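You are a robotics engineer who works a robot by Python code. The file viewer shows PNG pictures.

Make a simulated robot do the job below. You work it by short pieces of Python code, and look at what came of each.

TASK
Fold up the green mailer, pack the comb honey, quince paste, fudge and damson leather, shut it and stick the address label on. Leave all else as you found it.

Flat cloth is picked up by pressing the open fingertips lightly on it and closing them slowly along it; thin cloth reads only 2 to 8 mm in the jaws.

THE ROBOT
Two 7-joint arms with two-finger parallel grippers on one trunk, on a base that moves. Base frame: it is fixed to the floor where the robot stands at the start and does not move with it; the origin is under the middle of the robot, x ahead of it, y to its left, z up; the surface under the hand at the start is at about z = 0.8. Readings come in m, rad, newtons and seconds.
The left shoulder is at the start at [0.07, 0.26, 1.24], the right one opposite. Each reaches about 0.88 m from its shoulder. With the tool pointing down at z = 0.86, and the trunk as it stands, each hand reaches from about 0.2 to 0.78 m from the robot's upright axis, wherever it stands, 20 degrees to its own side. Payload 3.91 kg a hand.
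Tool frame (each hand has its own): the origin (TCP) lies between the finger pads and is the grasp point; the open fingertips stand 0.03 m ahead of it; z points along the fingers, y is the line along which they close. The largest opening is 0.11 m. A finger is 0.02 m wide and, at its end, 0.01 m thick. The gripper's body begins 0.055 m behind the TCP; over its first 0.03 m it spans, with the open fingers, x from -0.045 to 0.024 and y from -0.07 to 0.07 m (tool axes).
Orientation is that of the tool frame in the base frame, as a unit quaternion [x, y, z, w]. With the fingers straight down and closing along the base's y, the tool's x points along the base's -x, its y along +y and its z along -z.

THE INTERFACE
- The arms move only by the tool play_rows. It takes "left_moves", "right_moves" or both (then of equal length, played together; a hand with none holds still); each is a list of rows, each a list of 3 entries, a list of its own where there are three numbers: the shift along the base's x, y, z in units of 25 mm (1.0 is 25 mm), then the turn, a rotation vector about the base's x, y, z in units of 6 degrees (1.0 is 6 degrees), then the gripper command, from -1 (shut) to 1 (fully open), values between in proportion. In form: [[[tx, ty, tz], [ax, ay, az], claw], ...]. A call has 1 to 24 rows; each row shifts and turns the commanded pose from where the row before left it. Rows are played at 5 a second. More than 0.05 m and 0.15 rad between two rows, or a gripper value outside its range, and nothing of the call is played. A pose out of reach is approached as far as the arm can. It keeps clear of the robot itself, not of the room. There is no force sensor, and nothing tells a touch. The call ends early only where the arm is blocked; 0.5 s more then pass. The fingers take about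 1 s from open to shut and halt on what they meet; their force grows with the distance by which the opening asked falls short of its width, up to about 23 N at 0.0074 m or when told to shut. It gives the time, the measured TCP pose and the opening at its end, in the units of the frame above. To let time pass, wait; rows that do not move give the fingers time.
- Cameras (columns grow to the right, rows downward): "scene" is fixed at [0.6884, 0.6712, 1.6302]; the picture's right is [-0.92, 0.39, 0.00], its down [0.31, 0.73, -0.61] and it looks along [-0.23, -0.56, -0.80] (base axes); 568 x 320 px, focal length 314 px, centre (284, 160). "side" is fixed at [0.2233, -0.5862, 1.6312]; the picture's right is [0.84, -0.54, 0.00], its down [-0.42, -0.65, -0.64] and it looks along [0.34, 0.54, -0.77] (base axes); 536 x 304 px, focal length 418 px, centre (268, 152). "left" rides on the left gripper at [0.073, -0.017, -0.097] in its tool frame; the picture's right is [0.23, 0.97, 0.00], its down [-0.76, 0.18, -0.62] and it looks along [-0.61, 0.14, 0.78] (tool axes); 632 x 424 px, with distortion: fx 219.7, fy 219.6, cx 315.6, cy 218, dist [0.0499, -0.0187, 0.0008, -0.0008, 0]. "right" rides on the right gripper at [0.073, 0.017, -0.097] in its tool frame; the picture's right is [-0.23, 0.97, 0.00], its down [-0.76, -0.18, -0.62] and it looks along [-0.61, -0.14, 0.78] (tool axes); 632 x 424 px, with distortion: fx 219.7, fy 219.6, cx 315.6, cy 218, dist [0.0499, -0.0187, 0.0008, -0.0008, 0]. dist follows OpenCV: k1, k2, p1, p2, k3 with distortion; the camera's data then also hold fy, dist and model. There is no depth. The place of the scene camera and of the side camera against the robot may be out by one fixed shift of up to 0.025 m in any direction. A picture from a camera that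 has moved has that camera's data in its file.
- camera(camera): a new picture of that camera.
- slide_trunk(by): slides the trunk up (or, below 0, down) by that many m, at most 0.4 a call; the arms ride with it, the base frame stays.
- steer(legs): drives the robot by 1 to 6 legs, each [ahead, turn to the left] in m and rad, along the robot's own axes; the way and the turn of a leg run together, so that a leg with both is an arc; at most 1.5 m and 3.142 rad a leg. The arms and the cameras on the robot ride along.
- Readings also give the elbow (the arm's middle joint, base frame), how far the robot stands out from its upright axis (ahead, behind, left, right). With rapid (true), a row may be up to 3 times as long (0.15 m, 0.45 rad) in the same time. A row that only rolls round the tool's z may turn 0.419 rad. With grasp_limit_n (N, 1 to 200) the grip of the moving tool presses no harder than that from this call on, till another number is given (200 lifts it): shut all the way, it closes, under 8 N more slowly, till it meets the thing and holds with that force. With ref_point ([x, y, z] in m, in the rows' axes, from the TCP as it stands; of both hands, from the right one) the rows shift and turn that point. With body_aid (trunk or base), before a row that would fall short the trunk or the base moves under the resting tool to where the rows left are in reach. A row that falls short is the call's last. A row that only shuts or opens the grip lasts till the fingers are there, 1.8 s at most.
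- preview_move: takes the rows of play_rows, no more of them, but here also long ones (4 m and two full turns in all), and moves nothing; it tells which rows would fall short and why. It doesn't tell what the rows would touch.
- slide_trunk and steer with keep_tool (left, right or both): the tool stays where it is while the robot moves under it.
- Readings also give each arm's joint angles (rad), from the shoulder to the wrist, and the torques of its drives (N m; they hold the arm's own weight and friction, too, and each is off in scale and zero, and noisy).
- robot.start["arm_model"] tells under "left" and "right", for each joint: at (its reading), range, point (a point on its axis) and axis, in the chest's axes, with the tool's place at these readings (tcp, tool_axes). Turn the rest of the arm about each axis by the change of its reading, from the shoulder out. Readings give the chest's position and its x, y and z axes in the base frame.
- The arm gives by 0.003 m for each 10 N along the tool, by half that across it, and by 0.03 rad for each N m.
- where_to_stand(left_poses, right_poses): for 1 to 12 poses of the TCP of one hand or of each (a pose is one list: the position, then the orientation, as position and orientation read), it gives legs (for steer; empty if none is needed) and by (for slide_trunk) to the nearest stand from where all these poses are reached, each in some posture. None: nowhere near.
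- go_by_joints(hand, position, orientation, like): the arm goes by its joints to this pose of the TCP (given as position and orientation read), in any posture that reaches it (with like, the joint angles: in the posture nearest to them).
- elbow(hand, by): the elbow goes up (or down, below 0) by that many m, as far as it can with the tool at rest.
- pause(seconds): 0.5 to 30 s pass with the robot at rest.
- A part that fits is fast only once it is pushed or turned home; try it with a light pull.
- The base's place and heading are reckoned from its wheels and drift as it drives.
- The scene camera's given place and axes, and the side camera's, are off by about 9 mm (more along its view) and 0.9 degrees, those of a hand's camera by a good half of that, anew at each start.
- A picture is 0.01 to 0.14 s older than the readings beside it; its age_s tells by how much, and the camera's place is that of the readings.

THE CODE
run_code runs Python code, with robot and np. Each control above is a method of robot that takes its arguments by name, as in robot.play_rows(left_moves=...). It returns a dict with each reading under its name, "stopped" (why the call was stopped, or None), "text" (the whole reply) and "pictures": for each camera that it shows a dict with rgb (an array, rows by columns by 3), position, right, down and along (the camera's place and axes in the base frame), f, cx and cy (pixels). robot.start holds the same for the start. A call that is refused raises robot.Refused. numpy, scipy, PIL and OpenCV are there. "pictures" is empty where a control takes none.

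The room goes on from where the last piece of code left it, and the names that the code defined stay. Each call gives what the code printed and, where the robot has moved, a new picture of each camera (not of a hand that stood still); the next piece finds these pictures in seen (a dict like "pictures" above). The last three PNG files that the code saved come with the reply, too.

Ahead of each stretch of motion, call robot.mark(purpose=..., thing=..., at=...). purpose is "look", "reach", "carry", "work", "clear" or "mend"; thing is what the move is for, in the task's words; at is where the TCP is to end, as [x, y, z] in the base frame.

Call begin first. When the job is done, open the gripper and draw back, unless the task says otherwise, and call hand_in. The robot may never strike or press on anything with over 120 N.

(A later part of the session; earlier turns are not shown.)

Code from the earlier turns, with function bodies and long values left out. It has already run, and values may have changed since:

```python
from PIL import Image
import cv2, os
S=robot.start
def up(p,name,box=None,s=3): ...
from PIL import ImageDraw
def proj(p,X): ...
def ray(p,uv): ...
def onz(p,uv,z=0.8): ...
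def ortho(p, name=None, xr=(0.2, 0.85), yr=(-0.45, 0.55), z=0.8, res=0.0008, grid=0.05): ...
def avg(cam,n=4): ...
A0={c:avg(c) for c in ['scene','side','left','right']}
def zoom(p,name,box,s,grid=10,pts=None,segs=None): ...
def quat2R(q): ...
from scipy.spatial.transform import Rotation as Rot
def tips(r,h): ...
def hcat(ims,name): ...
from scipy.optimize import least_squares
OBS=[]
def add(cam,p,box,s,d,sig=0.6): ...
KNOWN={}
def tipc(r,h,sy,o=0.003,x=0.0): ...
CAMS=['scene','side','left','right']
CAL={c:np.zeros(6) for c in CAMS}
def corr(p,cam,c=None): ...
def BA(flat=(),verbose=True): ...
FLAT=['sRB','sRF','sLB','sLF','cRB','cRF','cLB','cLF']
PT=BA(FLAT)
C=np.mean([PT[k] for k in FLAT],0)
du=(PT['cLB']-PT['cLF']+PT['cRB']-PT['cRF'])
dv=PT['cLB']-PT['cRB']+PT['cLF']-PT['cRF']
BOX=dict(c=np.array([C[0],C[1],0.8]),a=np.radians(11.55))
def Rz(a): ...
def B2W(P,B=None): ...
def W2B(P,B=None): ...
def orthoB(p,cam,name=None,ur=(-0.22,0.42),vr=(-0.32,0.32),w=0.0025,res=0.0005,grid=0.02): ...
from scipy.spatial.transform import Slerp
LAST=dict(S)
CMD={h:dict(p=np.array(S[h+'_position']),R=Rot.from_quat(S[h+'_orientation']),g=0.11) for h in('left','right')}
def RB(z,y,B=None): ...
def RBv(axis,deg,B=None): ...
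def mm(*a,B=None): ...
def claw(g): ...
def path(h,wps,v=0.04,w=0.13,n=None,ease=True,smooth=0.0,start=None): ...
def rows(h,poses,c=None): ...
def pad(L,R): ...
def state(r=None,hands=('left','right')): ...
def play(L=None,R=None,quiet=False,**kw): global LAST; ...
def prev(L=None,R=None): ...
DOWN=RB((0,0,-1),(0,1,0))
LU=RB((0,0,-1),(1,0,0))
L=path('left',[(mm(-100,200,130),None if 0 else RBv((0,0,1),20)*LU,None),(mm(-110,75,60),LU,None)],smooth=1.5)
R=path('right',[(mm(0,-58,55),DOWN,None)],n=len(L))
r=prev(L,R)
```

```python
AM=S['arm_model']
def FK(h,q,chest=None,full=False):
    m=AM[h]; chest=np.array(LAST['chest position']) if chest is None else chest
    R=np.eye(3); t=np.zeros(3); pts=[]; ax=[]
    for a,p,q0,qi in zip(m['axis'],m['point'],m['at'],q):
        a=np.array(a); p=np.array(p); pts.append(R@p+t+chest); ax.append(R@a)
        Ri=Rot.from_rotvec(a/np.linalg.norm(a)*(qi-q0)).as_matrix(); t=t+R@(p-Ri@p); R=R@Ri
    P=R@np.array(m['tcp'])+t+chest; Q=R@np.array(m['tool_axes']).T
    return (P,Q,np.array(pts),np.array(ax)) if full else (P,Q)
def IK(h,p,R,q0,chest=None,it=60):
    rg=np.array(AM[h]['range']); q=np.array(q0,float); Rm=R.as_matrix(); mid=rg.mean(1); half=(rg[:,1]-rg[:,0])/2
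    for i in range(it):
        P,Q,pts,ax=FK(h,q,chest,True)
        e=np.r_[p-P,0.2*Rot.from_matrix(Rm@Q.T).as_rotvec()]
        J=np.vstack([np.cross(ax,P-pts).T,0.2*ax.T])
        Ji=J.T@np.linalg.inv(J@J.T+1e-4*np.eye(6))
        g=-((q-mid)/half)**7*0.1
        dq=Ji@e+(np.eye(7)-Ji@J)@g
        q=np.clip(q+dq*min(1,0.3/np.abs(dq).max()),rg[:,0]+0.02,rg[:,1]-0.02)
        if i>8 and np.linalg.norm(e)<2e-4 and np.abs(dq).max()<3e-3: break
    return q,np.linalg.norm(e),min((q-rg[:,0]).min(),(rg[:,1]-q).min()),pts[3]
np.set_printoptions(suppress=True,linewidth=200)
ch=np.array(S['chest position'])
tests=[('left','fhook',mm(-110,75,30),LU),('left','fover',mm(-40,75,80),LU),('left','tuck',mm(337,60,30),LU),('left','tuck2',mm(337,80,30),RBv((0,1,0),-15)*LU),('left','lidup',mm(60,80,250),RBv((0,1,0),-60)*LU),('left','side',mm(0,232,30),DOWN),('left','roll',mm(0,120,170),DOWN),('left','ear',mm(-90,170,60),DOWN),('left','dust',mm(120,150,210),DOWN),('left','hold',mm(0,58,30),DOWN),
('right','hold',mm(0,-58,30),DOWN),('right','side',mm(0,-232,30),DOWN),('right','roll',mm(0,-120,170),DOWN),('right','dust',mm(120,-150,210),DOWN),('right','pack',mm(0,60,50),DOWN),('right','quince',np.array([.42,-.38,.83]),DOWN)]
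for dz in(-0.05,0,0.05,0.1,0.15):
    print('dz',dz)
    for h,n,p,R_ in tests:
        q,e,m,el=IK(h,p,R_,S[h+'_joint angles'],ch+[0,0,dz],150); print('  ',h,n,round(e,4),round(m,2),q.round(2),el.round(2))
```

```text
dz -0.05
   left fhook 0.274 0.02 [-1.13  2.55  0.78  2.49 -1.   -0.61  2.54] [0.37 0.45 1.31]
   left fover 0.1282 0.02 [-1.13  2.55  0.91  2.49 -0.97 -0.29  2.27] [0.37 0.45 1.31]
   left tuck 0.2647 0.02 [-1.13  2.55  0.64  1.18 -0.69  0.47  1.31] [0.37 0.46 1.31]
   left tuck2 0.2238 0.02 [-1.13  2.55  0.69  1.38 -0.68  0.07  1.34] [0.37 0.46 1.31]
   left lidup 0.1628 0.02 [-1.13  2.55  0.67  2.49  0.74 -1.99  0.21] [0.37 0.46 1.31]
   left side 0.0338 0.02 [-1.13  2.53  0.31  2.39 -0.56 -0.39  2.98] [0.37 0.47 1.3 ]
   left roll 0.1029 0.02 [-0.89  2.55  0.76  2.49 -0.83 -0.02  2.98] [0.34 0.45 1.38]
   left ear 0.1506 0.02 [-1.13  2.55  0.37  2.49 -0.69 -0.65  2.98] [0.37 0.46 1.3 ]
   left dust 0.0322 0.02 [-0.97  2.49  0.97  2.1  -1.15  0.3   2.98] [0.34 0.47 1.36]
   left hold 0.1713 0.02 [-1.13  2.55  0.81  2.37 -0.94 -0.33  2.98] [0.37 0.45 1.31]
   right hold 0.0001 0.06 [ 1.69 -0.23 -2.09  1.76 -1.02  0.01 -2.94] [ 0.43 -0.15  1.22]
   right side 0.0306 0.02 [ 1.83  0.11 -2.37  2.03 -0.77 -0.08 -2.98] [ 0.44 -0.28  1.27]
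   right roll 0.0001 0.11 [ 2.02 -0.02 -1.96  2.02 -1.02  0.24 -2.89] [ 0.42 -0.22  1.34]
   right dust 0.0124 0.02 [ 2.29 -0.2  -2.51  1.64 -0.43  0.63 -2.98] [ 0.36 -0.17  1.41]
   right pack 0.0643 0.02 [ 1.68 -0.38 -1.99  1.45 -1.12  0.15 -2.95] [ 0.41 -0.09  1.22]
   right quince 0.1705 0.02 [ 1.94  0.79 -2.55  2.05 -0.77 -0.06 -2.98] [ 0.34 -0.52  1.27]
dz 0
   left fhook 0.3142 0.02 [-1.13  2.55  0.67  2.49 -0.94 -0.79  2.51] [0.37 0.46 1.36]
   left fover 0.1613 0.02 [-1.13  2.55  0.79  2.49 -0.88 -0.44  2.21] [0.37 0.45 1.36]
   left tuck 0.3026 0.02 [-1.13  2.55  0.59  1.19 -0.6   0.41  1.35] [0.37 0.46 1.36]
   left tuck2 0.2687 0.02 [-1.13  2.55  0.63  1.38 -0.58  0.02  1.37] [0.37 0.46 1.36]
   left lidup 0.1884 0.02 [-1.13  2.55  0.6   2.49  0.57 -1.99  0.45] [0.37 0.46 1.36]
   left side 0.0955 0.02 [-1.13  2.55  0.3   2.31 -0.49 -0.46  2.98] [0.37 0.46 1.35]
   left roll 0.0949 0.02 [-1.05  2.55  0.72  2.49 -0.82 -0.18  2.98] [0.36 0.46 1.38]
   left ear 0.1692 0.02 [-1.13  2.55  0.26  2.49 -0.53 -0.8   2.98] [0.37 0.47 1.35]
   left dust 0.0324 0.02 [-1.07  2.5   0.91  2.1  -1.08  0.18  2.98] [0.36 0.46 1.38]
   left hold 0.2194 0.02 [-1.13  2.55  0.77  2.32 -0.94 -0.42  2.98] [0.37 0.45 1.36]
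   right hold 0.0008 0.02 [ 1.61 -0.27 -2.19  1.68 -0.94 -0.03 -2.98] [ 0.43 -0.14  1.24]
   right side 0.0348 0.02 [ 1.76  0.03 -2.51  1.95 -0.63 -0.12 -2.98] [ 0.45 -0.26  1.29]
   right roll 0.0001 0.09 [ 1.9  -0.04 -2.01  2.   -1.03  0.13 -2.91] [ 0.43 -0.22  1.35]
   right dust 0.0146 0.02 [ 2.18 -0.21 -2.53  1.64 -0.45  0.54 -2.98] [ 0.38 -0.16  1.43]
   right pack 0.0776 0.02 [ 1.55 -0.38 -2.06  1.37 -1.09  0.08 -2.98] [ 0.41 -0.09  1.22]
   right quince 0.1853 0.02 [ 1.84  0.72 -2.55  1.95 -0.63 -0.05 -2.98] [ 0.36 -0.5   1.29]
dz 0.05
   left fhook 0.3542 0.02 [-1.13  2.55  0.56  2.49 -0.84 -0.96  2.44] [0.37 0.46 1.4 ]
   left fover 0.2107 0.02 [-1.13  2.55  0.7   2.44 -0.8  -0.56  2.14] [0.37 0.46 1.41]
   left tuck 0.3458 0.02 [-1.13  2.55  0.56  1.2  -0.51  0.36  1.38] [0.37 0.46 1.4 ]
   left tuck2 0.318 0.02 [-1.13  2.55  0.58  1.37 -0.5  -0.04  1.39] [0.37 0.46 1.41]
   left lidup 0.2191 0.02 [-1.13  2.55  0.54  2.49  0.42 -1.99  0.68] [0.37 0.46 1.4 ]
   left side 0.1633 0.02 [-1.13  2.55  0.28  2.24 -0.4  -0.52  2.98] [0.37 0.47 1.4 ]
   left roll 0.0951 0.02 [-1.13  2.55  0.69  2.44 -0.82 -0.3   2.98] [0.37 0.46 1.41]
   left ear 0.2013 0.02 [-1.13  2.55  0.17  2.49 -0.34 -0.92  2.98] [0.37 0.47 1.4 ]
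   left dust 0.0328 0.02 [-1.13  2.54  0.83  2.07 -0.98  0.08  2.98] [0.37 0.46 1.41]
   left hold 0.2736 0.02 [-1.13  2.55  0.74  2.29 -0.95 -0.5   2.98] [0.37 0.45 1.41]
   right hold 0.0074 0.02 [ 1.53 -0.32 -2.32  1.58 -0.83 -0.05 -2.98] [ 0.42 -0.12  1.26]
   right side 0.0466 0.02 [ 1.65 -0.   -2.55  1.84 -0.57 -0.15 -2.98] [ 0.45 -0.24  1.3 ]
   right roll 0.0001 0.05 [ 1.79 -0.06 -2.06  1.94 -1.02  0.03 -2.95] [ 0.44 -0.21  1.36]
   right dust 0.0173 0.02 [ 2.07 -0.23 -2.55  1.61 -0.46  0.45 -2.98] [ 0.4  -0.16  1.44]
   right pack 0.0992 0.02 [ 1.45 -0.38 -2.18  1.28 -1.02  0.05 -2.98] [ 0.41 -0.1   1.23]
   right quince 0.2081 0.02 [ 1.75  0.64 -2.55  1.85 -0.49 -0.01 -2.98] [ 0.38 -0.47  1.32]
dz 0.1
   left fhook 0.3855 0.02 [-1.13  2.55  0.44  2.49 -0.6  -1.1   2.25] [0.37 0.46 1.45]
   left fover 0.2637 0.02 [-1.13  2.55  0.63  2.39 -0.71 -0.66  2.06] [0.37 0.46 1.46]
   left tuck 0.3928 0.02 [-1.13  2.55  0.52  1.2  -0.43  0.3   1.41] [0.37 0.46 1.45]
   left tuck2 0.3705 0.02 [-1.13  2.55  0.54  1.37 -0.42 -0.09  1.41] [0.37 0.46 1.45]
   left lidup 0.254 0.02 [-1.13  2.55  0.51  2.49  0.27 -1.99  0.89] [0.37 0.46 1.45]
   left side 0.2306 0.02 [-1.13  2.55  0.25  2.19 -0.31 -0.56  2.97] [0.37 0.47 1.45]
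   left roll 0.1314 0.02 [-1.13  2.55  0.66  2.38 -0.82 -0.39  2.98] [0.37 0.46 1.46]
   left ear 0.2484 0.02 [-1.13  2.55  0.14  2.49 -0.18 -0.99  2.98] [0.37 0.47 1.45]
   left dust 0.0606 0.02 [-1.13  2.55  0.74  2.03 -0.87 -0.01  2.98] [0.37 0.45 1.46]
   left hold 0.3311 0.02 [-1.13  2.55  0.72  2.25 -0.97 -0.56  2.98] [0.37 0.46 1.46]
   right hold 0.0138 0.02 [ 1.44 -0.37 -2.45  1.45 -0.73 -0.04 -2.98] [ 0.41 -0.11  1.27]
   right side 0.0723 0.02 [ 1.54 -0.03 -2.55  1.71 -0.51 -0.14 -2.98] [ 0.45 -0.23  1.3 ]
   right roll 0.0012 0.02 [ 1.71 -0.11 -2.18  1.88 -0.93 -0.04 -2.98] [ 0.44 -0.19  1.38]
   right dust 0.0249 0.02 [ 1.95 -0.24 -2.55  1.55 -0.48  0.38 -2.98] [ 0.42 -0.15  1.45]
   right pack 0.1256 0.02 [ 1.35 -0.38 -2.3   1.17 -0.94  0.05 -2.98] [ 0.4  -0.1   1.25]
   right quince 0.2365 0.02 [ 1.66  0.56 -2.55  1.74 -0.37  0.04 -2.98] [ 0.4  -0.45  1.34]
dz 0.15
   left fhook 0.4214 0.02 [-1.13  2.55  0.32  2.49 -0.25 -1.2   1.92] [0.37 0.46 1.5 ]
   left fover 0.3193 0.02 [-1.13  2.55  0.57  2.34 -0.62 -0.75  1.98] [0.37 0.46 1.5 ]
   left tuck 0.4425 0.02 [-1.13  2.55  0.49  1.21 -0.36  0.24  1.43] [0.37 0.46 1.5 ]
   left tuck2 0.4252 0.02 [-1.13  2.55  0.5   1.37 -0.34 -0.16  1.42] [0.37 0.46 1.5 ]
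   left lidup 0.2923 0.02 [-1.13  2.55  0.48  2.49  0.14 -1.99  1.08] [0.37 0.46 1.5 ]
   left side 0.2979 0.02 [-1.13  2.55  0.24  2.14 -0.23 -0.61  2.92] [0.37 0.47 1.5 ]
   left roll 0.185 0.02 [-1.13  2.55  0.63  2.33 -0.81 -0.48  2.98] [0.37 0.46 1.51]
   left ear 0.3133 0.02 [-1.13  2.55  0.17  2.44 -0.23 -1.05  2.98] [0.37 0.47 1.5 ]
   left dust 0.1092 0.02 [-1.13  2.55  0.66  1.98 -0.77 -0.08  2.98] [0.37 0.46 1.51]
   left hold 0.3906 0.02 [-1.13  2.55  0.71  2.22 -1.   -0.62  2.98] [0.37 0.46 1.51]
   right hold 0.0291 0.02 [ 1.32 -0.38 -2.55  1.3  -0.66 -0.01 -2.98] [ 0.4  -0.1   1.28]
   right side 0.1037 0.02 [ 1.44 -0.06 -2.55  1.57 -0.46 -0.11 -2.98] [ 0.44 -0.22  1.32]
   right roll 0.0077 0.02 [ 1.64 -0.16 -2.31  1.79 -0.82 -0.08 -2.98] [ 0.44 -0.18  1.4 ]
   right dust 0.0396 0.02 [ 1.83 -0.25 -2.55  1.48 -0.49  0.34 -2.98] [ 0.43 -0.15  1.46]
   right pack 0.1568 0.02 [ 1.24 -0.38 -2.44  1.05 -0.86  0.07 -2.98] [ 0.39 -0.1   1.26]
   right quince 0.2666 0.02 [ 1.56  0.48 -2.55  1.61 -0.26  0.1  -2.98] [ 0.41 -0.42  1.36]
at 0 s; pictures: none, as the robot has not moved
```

```python
def _rod(a,th):
    K=np.array([[0,-a[2],a[1]],[a[2],0,-a[0]],[-a[1],a[0],0]]); return np.eye(3)+np.sin(th)*K+(1-np.cos(th))*K@K
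AMn={h:dict(ax=[np.array(a)/np.linalg.norm(a) for a in AM[h]['axis']],pt=[np.array(p) for p in AM[h]['point']]) for h in AM}
def FK(h,q,chest=None,full=False):
    m=AM[h]; chest=np.array(LAST['chest position']) if chest is None else chest
    R=np.eye(3); t=np.zeros(3); pts=[]; ax=[]
    for a,p,q0,qi in zip(AMn[h]['ax'],AMn[h]['pt'],m['at'],q):
        pts.append(R@p+t+chest); ax.append(R@a)
        Ri=_rod(a,qi-q0); t=t+R@(p-Ri@p); R=R@Ri
    P=R@np.array(m['tcp'])+t+chest; Q=R@np.array(m['tool_axes']).T
    return (P,Q,np.array(pts),np.array(ax)) if full else (P,Q)
def IK(h,p,R,q0,chest=None,wn=0.0):
    rg=np.array(AM[h]['range']); Rm=R.as_matrix(); q0=np.clip(np.array(q0,float),rg[:,0]+.01,rg[:,1]-.01)
    def f(q):
        P,Q=FK(h,q,chest)
        return np.r_[P-p,0.2*Rot.from_matrix(Q@Rm.T).as_rotvec(),0.004*np.exp(-(q-rg[:,0])/0.25),0.004*np.exp(-(rg[:,1]-q)/0.25),wn*(q-q0)]
    def jac(q):
        P,Q,pts,ax=FK(h,q,chest,True)
        return np.vstack([np.cross(ax,P-pts).T,0.2*ax.T,np.diag(-0.016*np.exp(-(q-rg[:,0])/0.25)),np.diag(0.016*np.exp(-(rg[:,1]-q)/0.25)),wn*np.eye(7)])
    s=least_squares(f,q0,jac,bounds=(rg[:,0],rg[:,1]),max_nfev=60); q=s.x
    return q,np.linalg.norm(s.fun[:6]),min((q-rg[:,0]).min(),(rg[:,1]-q).min()),FK(h,q,chest,True)[2][3]
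for dz in(-0.05,0,0.08):
    print('dz',dz)
    for h,n,p,R_ in tests:
        q,e,m,el=IK(h,p,R_,[0.8,0.7,-0.7,1.8,-0.7,0,0],ch+[0,0,dz]); print('  ',h,n,round(e,4),round(m,2),q.round(2),el.round(2))
```

```text
dz -0.05
   left fhook 0.0097 0.0 [ 1.81 -0.14 -2.57  2.51 -0.63 -0.53  2.43] [0.44 0.19 1.26]
   left fover 0.0003 0.02 [ 1.85  0.25 -2.22  2.49 -0.99 -0.26  2.27] [0.43 0.33 1.28]
   left tuck 0.0003 0.23 [ 1.52  0.03 -2.33  0.48 -1.1   0.63  0.83] [0.45 0.25 1.15]
   left tuck2 0.0 0.46 [ 1.56  0.32 -2.04  1.07 -1.01 -0.01  1.01] [0.44 0.35 1.18]
   left lidup 0.0739 0.0 [ 1.79  0.39 -2.45  2.51  0.96 -2.01 -0.03] [0.42 0.38 1.25]
   left side 0.0131 0.0 [ 1.86  0.86 -2.55  2.37 -0.82 -0.35  3.  ] [0.33 0.53 1.24]
   left roll 0.0774 0.0 [ 2.29  0.66 -2.57  2.41 -0.65  0.11  3.  ] [0.32 0.48 1.37]
   left ear 0.0638 0.0 [ 1.81  0.8  -2.57  2.51 -0.66 -0.39  3.  ] [0.34 0.52 1.23]
   left dust 0.0144 0.0 [ 1.92  0.74 -1.78  2.03 -1.47  0.28  3.  ] [0.35 0.49 1.29]
   left hold 0.0512 0.0 [ 0.9   0.55 -1.93  2.43  1.47 -2.01  0.7 ] [0.33 0.43 0.97]
   right hold 0.0432 0.0 [ 0.23 -0.22 -0.75  1.86  0.   -2.01  0.57] [ 0.18 -0.16  0.84]
   right side 0.0033 0.0 [ 1.42  0.33 -1.72  1.98 -1.44 -0.21  3.  ] [ 0.43 -0.35  1.13]
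   right roll 0.1236 0.0 [ 0.24 -0.17 -0.63  2.23  0.   -2.01  0.45] [ 0.18 -0.18  0.84]
   right dust 0.1124 0.0 [ 0.6  -0.29 -0.4   1.79  0.   -2.01  0.29] [ 0.3  -0.14  0.91]
   right pack 0.0324 0.0 [ 0.38 -0.4  -1.    1.59  0.22 -2.01  0.66] [ 0.21 -0.09  0.88]
   right quince 0.0 0.35 [ 1.69  0.96 -2.14  2.04 -1.11 -0.15  2.39] [ 0.31 -0.56  1.2 ]
dz 0
   left fhook 0.0002 0.06 [ 1.46  0.09 -2.3   2.45 -1.13 -0.62  2.46] [0.44 0.27 1.18]
   left fover 0.0001 0.11 [ 1.66  0.28 -2.2   2.4  -1.07 -0.37  2.2 ] [0.44 0.34 1.26]
   left tuck 0.0013 0.06 [ 1.42 -0.02 -2.5   0.39 -0.93  0.74  0.95] [0.44 0.23 1.16]
   left tuck2 0.0 0.49 [ 1.44  0.3  -1.98  0.95 -0.97 -0.06  0.92] [0.43 0.34 1.18]
   left lidup 0.0528 0.0 [ 0.4   0.33 -0.59  2.51 -0.63 -2.01 -0.2 ] [0.24 0.36 0.92]
   left side 0.0031 0.0 [ 1.34  0.97 -1.93  2.27 -1.2  -0.45  3.  ] [0.3  0.56 1.18]
   left roll 0.0701 0.0 [ 2.11  0.66 -2.57  2.4  -0.62 -0.08  3.  ] [0.35 0.48 1.38]
   left ear 0.0453 0.0 [ 1.62  0.76 -2.57  2.51 -0.61 -0.68  3.  ] [0.36 0.51 1.23]
   left dust 0.013 0.0 [ 1.76  0.75 -1.73  2.03 -1.47  0.14  3.  ] [0.36 0.5  1.29]
   left hold 0.0307 0.0 [-0.06  0.02 -0.32  2.2   0.   -2.01  0.52] [0.08 0.26 0.86]
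   right hold 0.0149 0.0 [ 0.23 -0.22 -0.75  1.75  0.01 -2.01  0.57] [ 0.18 -0.16  0.89]
   right side 0.0004 0.04 [ 1.42  0.29 -1.92  1.9  -1.24 -0.26  2.96] [ 0.43 -0.34  1.17]
   right roll 0.0976 0.0 [ 0.21 -0.15 -0.63  2.16  0.   -2.01  0.45] [ 0.17 -0.19  0.88]
   right dust 0.0889 0.0 [ 0.56 -0.28 -0.42  1.74  0.   -2.01  0.29] [ 0.28 -0.15  0.95]
   right pack 0.0044 0.0 [ 0.39 -0.4  -1.03  1.47  0.31 -2.01  0.59] [ 0.21 -0.09  0.93]
   right quince 0.0 0.41 [ 1.52  0.95 -2.08  1.95 -1.06 -0.22  2.32] [ 0.31 -0.55  1.21]
dz 0.08
   left fhook 0.0001 0.31 [ 1.21  0.22 -2.24  2.21 -1.14 -0.72  2.14] [0.41 0.32 1.17]
   left fover 0.0 0.3 [ 1.41  0.32 -2.19  2.21 -1.09 -0.51  2.01] [0.43 0.36 1.25]
   left tuck 0.0156 0.0 [ 1.26 -0.03 -2.57  0.29 -0.72  0.71  1.05] [0.42 0.23 1.18]
   left tuck2 0.0 0.58 [ 1.25  0.2  -1.89  0.64 -0.89 -0.07  0.72] [0.42 0.31 1.19]
   left lidup 0.009 0.0 [ 0.46  0.55 -0.95  2.51 -0.7  -2.01  0.26] [0.24 0.44 1.03]
   left side 0.0001 0.21 [ 1.06  0.93 -1.83  2.06 -1.08 -0.57  2.79] [0.28 0.55 1.19]
   left roll 0.054 0.0 [ 1.16  0.81 -1.42  2.24 -1.47 -0.23  3.  ] [0.33 0.51 1.21]
   left ear 0.0273 0.0 [ 1.4   0.64 -2.57  2.34 -0.53 -0.78  3.  ] [0.37 0.47 1.24]
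   left dust 0.0044 0.0 [ 1.52  0.74 -1.66  1.99 -1.46 -0.08  3.  ] [0.37 0.49 1.3 ]
   left hold 0.018 0.0 [ 0.86  0.5  -1.43  1.87 -1.47 -0.63  3.  ] [0.34 0.41 1.1 ]
   right hold 0.0001 0.16 [ 0.25 -0.17 -0.89  1.55  0.33 -1.85  0.37] [ 0.18 -0.17  0.97]
   right side 0.0001 0.23 [ 1.25  0.28 -1.94  1.7  -1.15 -0.37  2.77] [ 0.42 -0.34  1.19]
   right roll 0.0548 0.0 [ 0.18 -0.14 -0.64  2.    0.   -2.01  0.45] [ 0.16 -0.19  0.96]
   right dust 0.0482 0.0 [ 0.51 -0.25 -0.43  1.62  0.   -2.01  0.29] [ 0.27 -0.15  1.02]
   right pack 0.0002 0.01 [ 0.31 -0.39 -0.98  1.29  0.25 -1.79  0.59] [ 0.19 -0.09  1.  ]
   right quince 0.0 0.51 [ 1.26  0.9  -1.97  1.75 -0.96 -0.3   2.17] [ 0.31 -0.54  1.23]
at 0 s; pictures: none, as the robot has not moved
```

```python
FWD=RB((0,0,-1),(0,-1,0)); RU=RB((0,0,-1),(-1,0,0)); D180=Rot.from_quat([0,1,0,0])
tests=[('left','fhook',mm(-105,75,30),LU),('left','fover',mm(-40,75,80),LU),('left','tuck',mm(335,70,30),LU),('left','tuck90',mm(317,70,80),LU),('left','lid45',mm(247,70,240),LU),('left','lidup',mm(70,70,305),LU),('left','side',mm(-10,232,30),FWD),('left','roll',mm(-10,120,190),FWD),('left','ear',mm(-100,170,60),LU),('left','dust',mm(120,150,210),FWD),('left','hold',mm(-10,58,30),FWD),
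('right','hold',mm(0,-58,30),D180),('right','side',mm(-10,-232,30),FWD),('right','roll',mm(-10,-120,190),FWD),('right','dust',mm(120,-150,210),FWD),('right','pack',mm(0,30,50),FWD),('right','quince',np.array([.42,-.38,.83]),FWD)]
for dz in(0,0.03,0.06):
    print('dz',dz)
    for h,n,p,R_ in tests:
        q,e,m,el=IK(h,p,R_,[1.5,0.3,-2,1.8,-1,0,(1 if h=='left' else -2.6 if n=='hold' else 0)],ch+[0,0,dz]); print('  ',h,n,round(e,4),round(m,2),q.round(2),el.round(2))
def pose7(p,R): return list(map(float,p))+list(map(float,R.as_quat()))
print(robot.where_to_stand(left_poses=[pose7(t[2],t[3]) for t in tests if t[0]=='left'],right_poses=[pose7(t[2],t[3]) for t in tests if t[0]=='right'])['text'])
```

```text
dz 0
   left fhook 0.0002 0.07 [ 1.47  0.11 -2.29  2.44 -1.13 -0.61  2.43] [0.44 0.28 1.18]
   left fover 0.0001 0.11 [ 1.66  0.28 -2.2   2.4  -1.07 -0.37  2.2 ] [0.44 0.34 1.26]
   left tuck 0.0007 0.14 [ 1.42  0.01 -2.43  0.4  -0.98  0.68  0.88] [0.44 0.24 1.16]
   left tuck90 0.0 0.36 [ 1.57  0.16 -2.18  0.78 -1.11  0.42  0.92] [0.45 0.3  1.22]
   left lid45 0.0 0.35 [ 2.    0.33 -2.22  1.45 -1.12  0.46  1.29] [0.41 0.36 1.38]
   left lidup 0.0 0.32 [ 2.29  0.44 -2.11  2.2  -1.04  0.41  1.88] [0.35 0.4  1.46]
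   left side 0.0001 0.2 [ 1.46  0.92 -2.14  2.31 -1.09 -0.48 -0.08] [0.32 0.54 1.2 ]
   left roll 0.0026 0.0 [ 2.17  0.37 -2.43  2.51 -0.77 -0.08  0.48] [0.38 0.38 1.43]
   left ear 0.0217 0.0 [ 1.64  0.39 -2.57  2.51 -0.79 -0.61  2.  ] [0.43 0.39 1.24]
   left dust 0.0 0.35 [ 2.05  0.65 -2.19  2.09 -1.11  0.17 -0.  ] [0.36 0.47 1.37]
   left hold 0.0 0.33 [ 1.52  0.31 -2.17  2.18 -1.07 -0.38  0.42] [0.44 0.35 1.21]
   right hold 0.0001 0.16 [ 1.56 -0.24 -2.13  1.67 -1.02 -0.06 -2.82] [ 0.43 -0.14  1.22]
   right side 0.0 0.42 [ 1.55  0.23 -2.13  1.96 -1.05 -0.23 -0.1 ] [ 0.44 -0.32  1.22]
   right roll 0.0 0.36 [ 1.97 -0.04 -2.    2.05 -1.    0.16  0.28] [ 0.42 -0.22  1.38]
   right dust 0.0 0.37 [ 1.96 -0.04 -2.09  1.56 -1.03  0.39 -0.17] [ 0.42 -0.22  1.37]
   right pack 0.0003 0.0 [ 1.44 -0.4  -1.91  1.41 -1.27 -0.07  0.05] [ 0.4  -0.09  1.19]
   right quince 0.0 0.41 [ 1.52  0.94 -2.09  1.95 -1.06 -0.22 -0.82] [ 0.31 -0.55  1.21]
dz 0.03
   left fhook 0.0001 0.16 [ 1.37  0.16 -2.27  2.35 -1.15 -0.65  2.33] [0.44 0.3  1.18]
   left fover 0.0001 0.18 [ 1.57  0.29 -2.2   2.34 -1.09 -0.43  2.14] [0.44 0.35 1.25]
   left tuck 0.0019 0.01 [ 1.36 -0.02 -2.56  0.36 -0.84  0.76  1.  ] [0.43 0.24 1.17]
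   left tuck90 0.0001 0.37 [ 1.5   0.14 -2.17  0.68 -1.1   0.41  0.87] [0.45 0.29 1.23]
   left lid45 0.0 0.36 [ 1.93  0.34 -2.2   1.44 -1.11  0.4   1.29] [0.42 0.36 1.38]
   left lidup 0.0 0.31 [ 2.21  0.44 -2.12  2.21 -1.04  0.32  1.89] [0.36 0.4  1.47]
   left side 0.0 0.28 [ 1.35  0.92 -2.1   2.23 -1.06 -0.52 -0.16] [0.31 0.54 1.2 ]
   left roll 0.0003 0.01 [ 1.95  0.47 -2.23  2.51 -1.01 -0.15  0.51] [0.4  0.41 1.38]
   left ear 0.0037 0.0 [ 1.52  0.39 -2.52  2.51 -0.89 -0.76  2.06] [0.42 0.39 1.23]
   left dust 0.0 0.36 [ 1.97  0.65 -2.18  2.08 -1.11  0.1  -0.01] [0.37 0.47 1.38]
   left hold 0.0 0.4 [ 1.44  0.32 -2.16  2.11 -1.07 -0.42  0.35] [0.43 0.35 1.2 ]
   right hold 0.0001 0.14 [ 1.51 -0.26 -2.19  1.61 -0.97 -0.08 -2.85] [ 0.43 -0.14  1.23]
   right side 0.0 0.42 [ 1.47  0.24 -2.13  1.89 -1.04 -0.27 -0.17] [ 0.44 -0.32  1.22]
   right roll 0.0 0.35 [ 1.89 -0.05 -2.02  2.02 -1.02  0.09  0.26] [ 0.43 -0.21  1.38]
   right dust 0.0 0.36 [ 1.89 -0.04 -2.1   1.55 -1.04  0.33 -0.18] [ 0.43 -0.22  1.37]
   right pack 0.0004 0.0 [ 1.35 -0.4  -1.91  1.33 -1.28 -0.14 -0.03] [ 0.4  -0.09  1.19]
   right quince 0.0 0.45 [ 1.42  0.93 -2.05  1.88 -1.02 -0.26 -0.87] [ 0.31 -0.55  1.22]
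dz 0.06
   left fhook 0.0001 0.25 [ 1.28  0.21 -2.25  2.26 -1.15 -0.69  2.21] [0.42 0.31 1.17]
   left fover 0.0001 0.25 [ 1.47  0.31 -2.2   2.26 -1.09 -0.48  2.07] [0.43 0.35 1.25]
   left tuck 0.008 0.0 [ 1.3  -0.02 -2.57  0.31 -0.77  0.74  1.02] [0.43 0.24 1.17]
   left tuck90 0.0001 0.37 [ 1.42  0.09 -2.2   0.55 -1.07  0.44  0.82] [0.44 0.27 1.23]
   left lid45 0.0 0.37 [ 1.87  0.34 -2.19  1.43 -1.1   0.35  1.28] [0.42 0.36 1.39]
   left lidup 0.0 0.3 [ 2.14  0.44 -2.13  2.21 -1.04  0.24  1.9 ] [0.38 0.4  1.48]
   left side 0.0 0.36 [ 1.24  0.92 -2.05  2.15 -1.02 -0.56 -0.25] [0.3  0.54 1.21]
   left roll 0.0002 0.05 [ 1.84  0.47 -2.21  2.47 -1.05 -0.23  0.48] [0.41 0.41 1.38]
   left ear 0.0002 0.07 [ 1.31  0.53 -2.28  2.45 -1.14 -0.77  2.02] [0.39 0.43 1.2 ]
   left dust 0.0 0.37 [ 1.88  0.65 -2.17  2.05 -1.1   0.04 -0.03] [0.38 0.47 1.38]
   left hold 0.0 0.41 [ 1.35  0.33 -2.14  2.03 -1.06 -0.46  0.27] [0.42 0.36 1.2 ]
   right hold 0.0002 0.12 [ 1.45 -0.28 -2.25  1.54 -0.92 -0.09 -2.89] [ 0.42 -0.13  1.24]
   right side 0.0 0.43 [ 1.38  0.24 -2.11  1.81 -1.04 -0.31 -0.24] [ 0.43 -0.32  1.22]
   right roll 0.0 0.34 [ 1.81 -0.06 -2.04  1.99 -1.03  0.03  0.23] [ 0.44 -0.21  1.38]
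   right dust 0.0 0.36 [ 1.82 -0.04 -2.1   1.52 -1.05  0.27 -0.2 ] [ 0.44 -0.22  1.38]
   right pack 0.0004 0.01 [ 1.25 -0.4  -1.9   1.25 -1.28 -0.21 -0.11] [ 0.39 -0.09  1.19]
   right quince 0.0 0.48 [ 1.32  0.91 -2.    1.81 -0.98 -0.29 -0.93] [ 0.31 -0.54  1.23]
legs: None
by: None
at 0 s; pictures: scene, side
```

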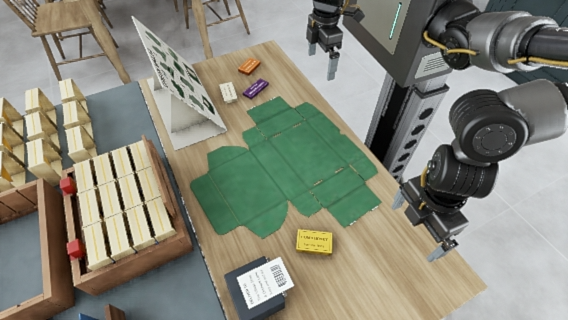

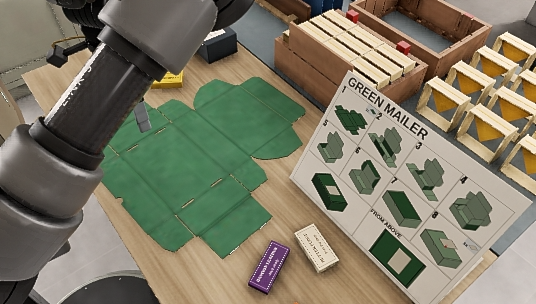

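```python
for tgt,R_ in [(mm(200,130,200),LU),(mm(280,80,150),LU)]:
    q,e,m,el=IK('left',tgt,R_,[1.5,0.3,-2,1.8,-1,0,1]); print(q.round(2),e,m)
    q0=np.array(S['left_joint angles'])
    for s in np.linspace(0,1,9):
        P,Q=FK('left',q0+(q-q0)*s); print(round(s,2),P.round(3),Q[:,2].round(2))
orthoB(A0['scene'],'scene',None)
i1=zoom(A0['scene'],None,(50,120,320,320),4.5,grid=20); i1.save('a.png')
zoom(A0['side'],'b.png',(130,0,430,110),5,grid=20)
zoom(A0['right'],'c.png',(480,100,632,300),6,grid=20)
```

```text
[ 1.97  0.54 -2.19  1.73 -1.11  0.27  1.36] 1.650734815579752e-05 0.3549222149270299
0.0 [0.347 0.538 1.072] [-0. -0. -1.]
0.12 [0.329 0.545 1.027] [ 0.06 -0.17 -0.98]
0.25 [0.334 0.515 0.974] [ 0.09 -0.34 -0.93]
0.38 [0.361 0.457 0.932] [ 0.07 -0.49 -0.87]
0.5 [0.396 0.385 0.911] [ 0.01 -0.57 -0.82]
0.62 [0.431 0.318 0.91 ] [-0.08 -0.57 -0.82]
0.75 [0.464 0.272 0.922] [-0.14 -0.46 -0.88]
0.88 [0.499 0.256 0.949] [-0.12 -0.27 -0.96]
1.0 [0.544 0.273 1.   ] [ 0. -0. -1.]
[ 1.77  0.31 -2.19  1.22 -1.11  0.37  1.14] 2.31956196762805e-05 0.36028896710539504
0.0 [0.347 0.538 1.072] [-0. -0. -1.]
0.12 [0.334 0.556 1.017] [ 0.06 -0.19 -0.98]
0.25 [0.343 0.532 0.949] [ 0.08 -0.38 -0.92]
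0.38 [0.373 0.474 0.889] [ 0.06 -0.53 -0.85]
0.5 [0.415 0.397 0.852] [-0.02 -0.61 -0.79]
0.62 [0.46  0.322 0.839] [-0.12 -0.6  -0.79]
0.75 [0.507 0.267 0.847] [-0.19 -0.48 -0.86]
0.88 [0.563 0.24  0.88 ] [-0.16 -0.27 -0.95]
1.0 [0.632 0.24  0.95 ] [ 0. -0. -1.]
at 0 s; pictures: a.png, b.png, c.png
```

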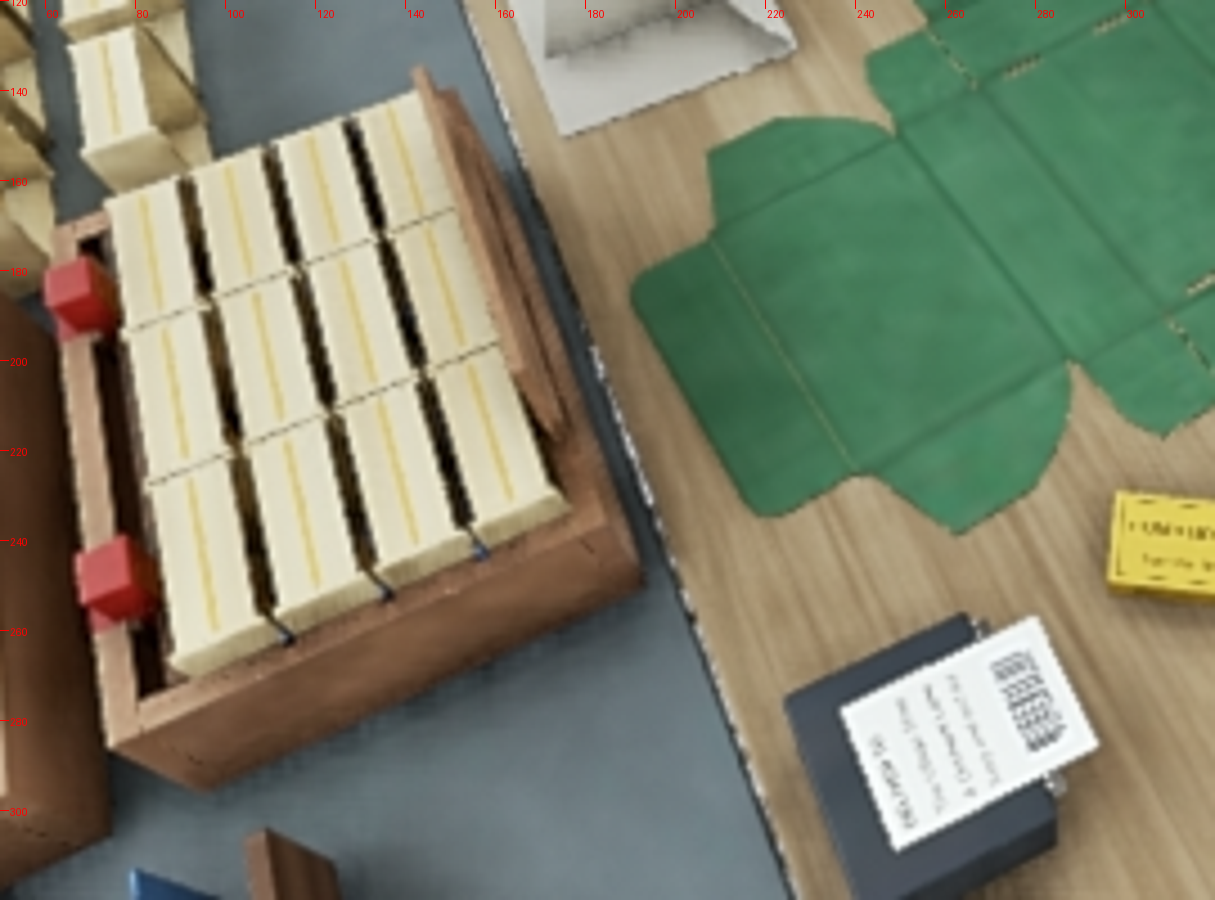

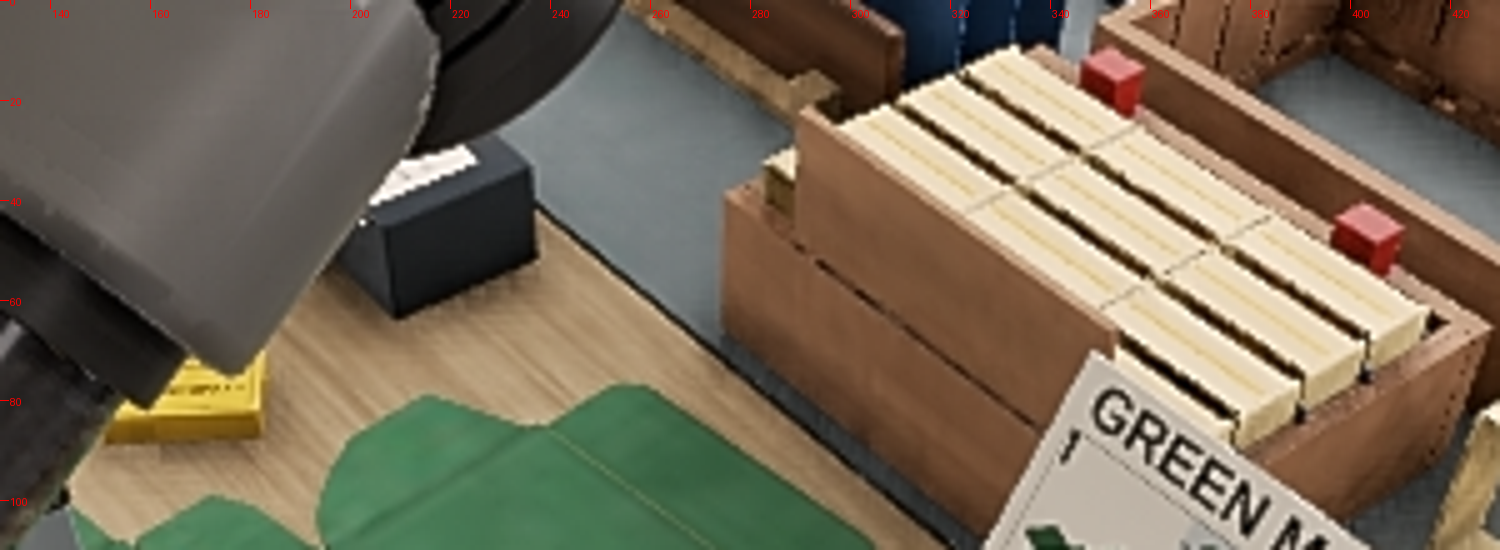

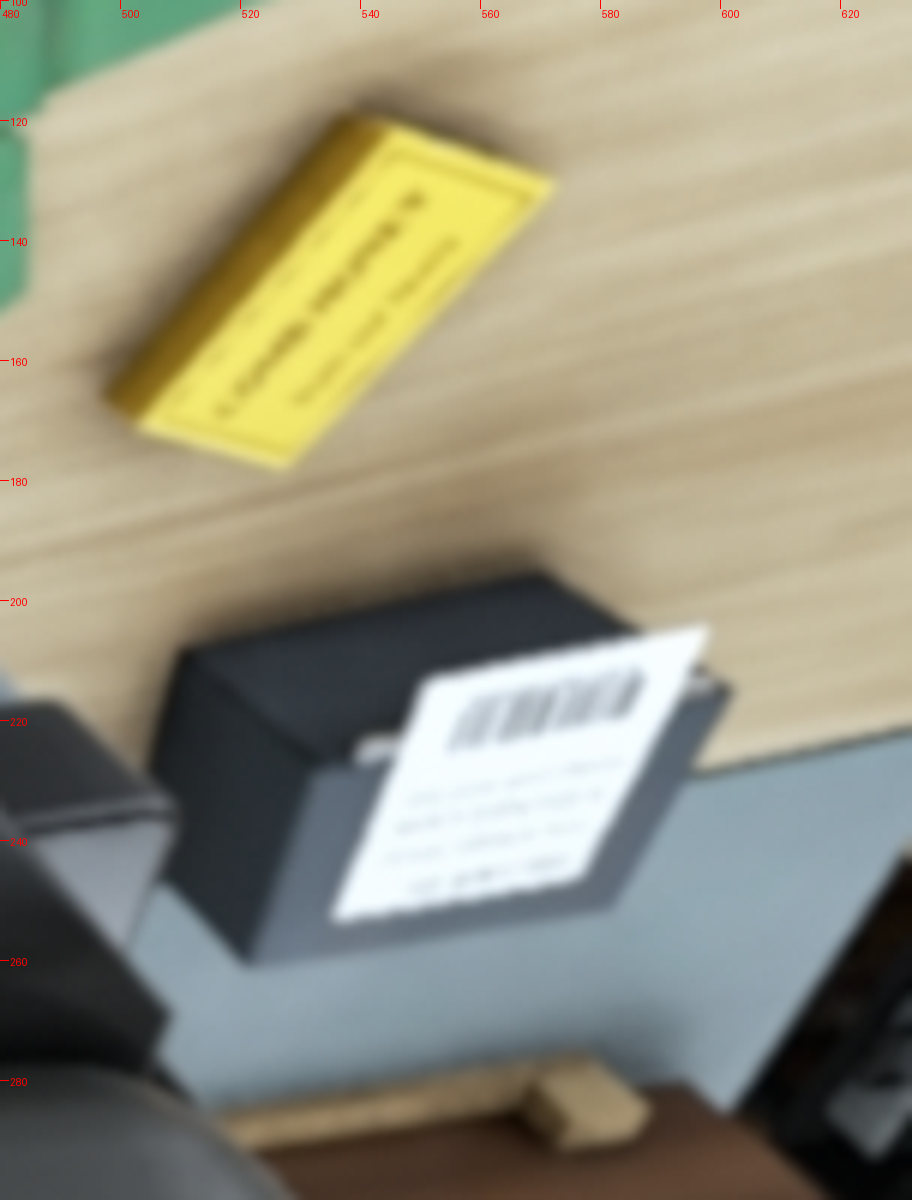

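```python
def goj(h,p,R_,like=None):
    global LAST
    a=dict(hand=h,position=list(map(float,p)),orientation=list(map(float,R_.as_quat())))
    if like is not None: a['like']=list(map(float,like))
    r=robot.go_by_joints(**a); LAST=r; CMD[h]=dict(p=np.array(p),R=R_,g=CMD[h]['g'])
    print(r['stopped'],r['time']); state(r); return r
def mark(purpose,thing,at): robot.mark(purpose=purpose,thing=thing,at=[float(x) for x in at])
tgt=mm(220,120,220)
q,e,m,el=IK('left',tgt,LU,[1.5,0.3,-2,1.8,-1,0,1])
mark('reach','green mailer: lid flap edge',mm(342,50,30))
r=goj('left',tgt,LU,q)
L=path('left',[(mm(340,50,75),LU,None)],n=8); R=path('right',[(mm(0,-58,50),D180,None)],n=8)
prev(L,R); print(r['chest position'])
```

```text
None 5.1
left B [219.  120.  218.4] errB [-1.   0.  -1.6] rot [-0.31  0.19 -0.19] w 110.1 q [ 1.96  0.5  -2.13  1.63 -1.18  0.32  1.29] elb [0.39 0.42 1.36]
right B [-72.3 -58.6 315.1] errB [ 0.2 -0.1  0. ] rot [0. 0. 0.] w 110.1 q [ 2.12 -0.1  -1.57  2.12 -1.22  0.43 -2.42] elb [ 0.39 -0.19  1.44]
every row is in reach
[-0.0001, -0.0001, 1.2415]
at 5 s; pictures: scene, left, side
```

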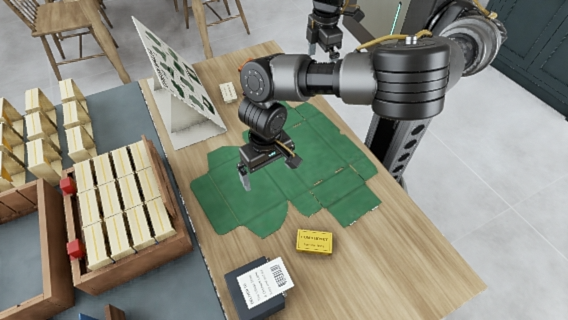

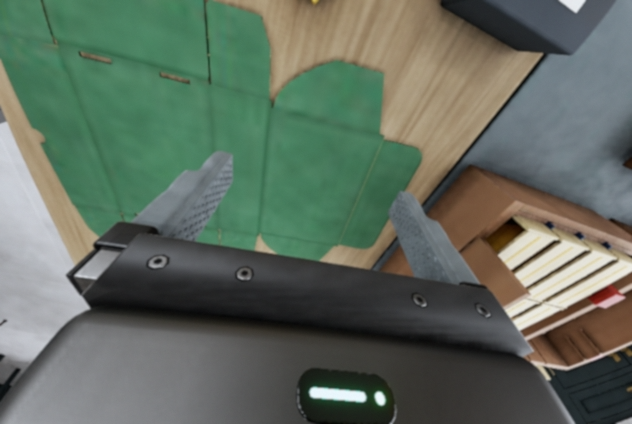

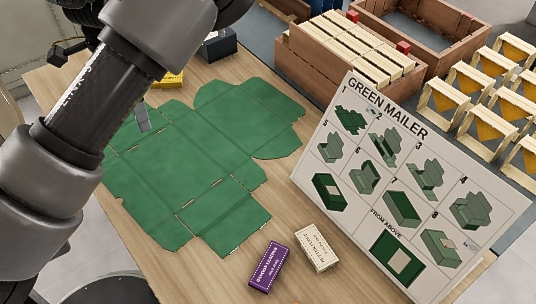

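```python
V1={c:seen[c] for c in seen}; R1=LAST
L=path('left',[(mm(340,50,60),LU,None)],n=8); R=path('right',[(mm(0,-58,45),D180,None)],n=8)
r=play(L,R)
V2={c:avg(c,2) for c in CAMS}; R2=LAST
zoom(V1['left'],'a.png',(0,0,440,270),3.5,grid=20,pts=proj(corr(V1['left'],'left'),np.array(list(PT.values()))))
zoom(V2['left'],'b.png',(0,0,632,300),2.5,grid=20,pts=proj(corr(V2['left'],'left'),np.array(list(PT.values()))))
zoom(V2['right'],'c.png',(0,0,632,300),2.5,grid=20,pts=proj(corr(V2['right'],'right'),np.array(list(PT.values()))))
```

```text
t 7.9
left B [341.1  50.2  61.1] errB [1.1 0.2 1.1] rot [-0.23  0.11  0.22] w 110.1 q [ 1.47 -0.04 -2.53  0.4  -0.95  0.79  0.96] elb [0.44 0.23 1.18]
right B [ -1.  -58.9  44.1] errB [-1.  -0.9 -0.9] rot [ 0.    0.   -0.11] w 110.1 q [ 1.57 -0.22 -2.08  1.7  -1.06 -0.06 -2.81] elb [ 0.43 -0.15  1.23]
at 8 s; pictures: scene, right, left, side, a.png, b.png, c.png
```

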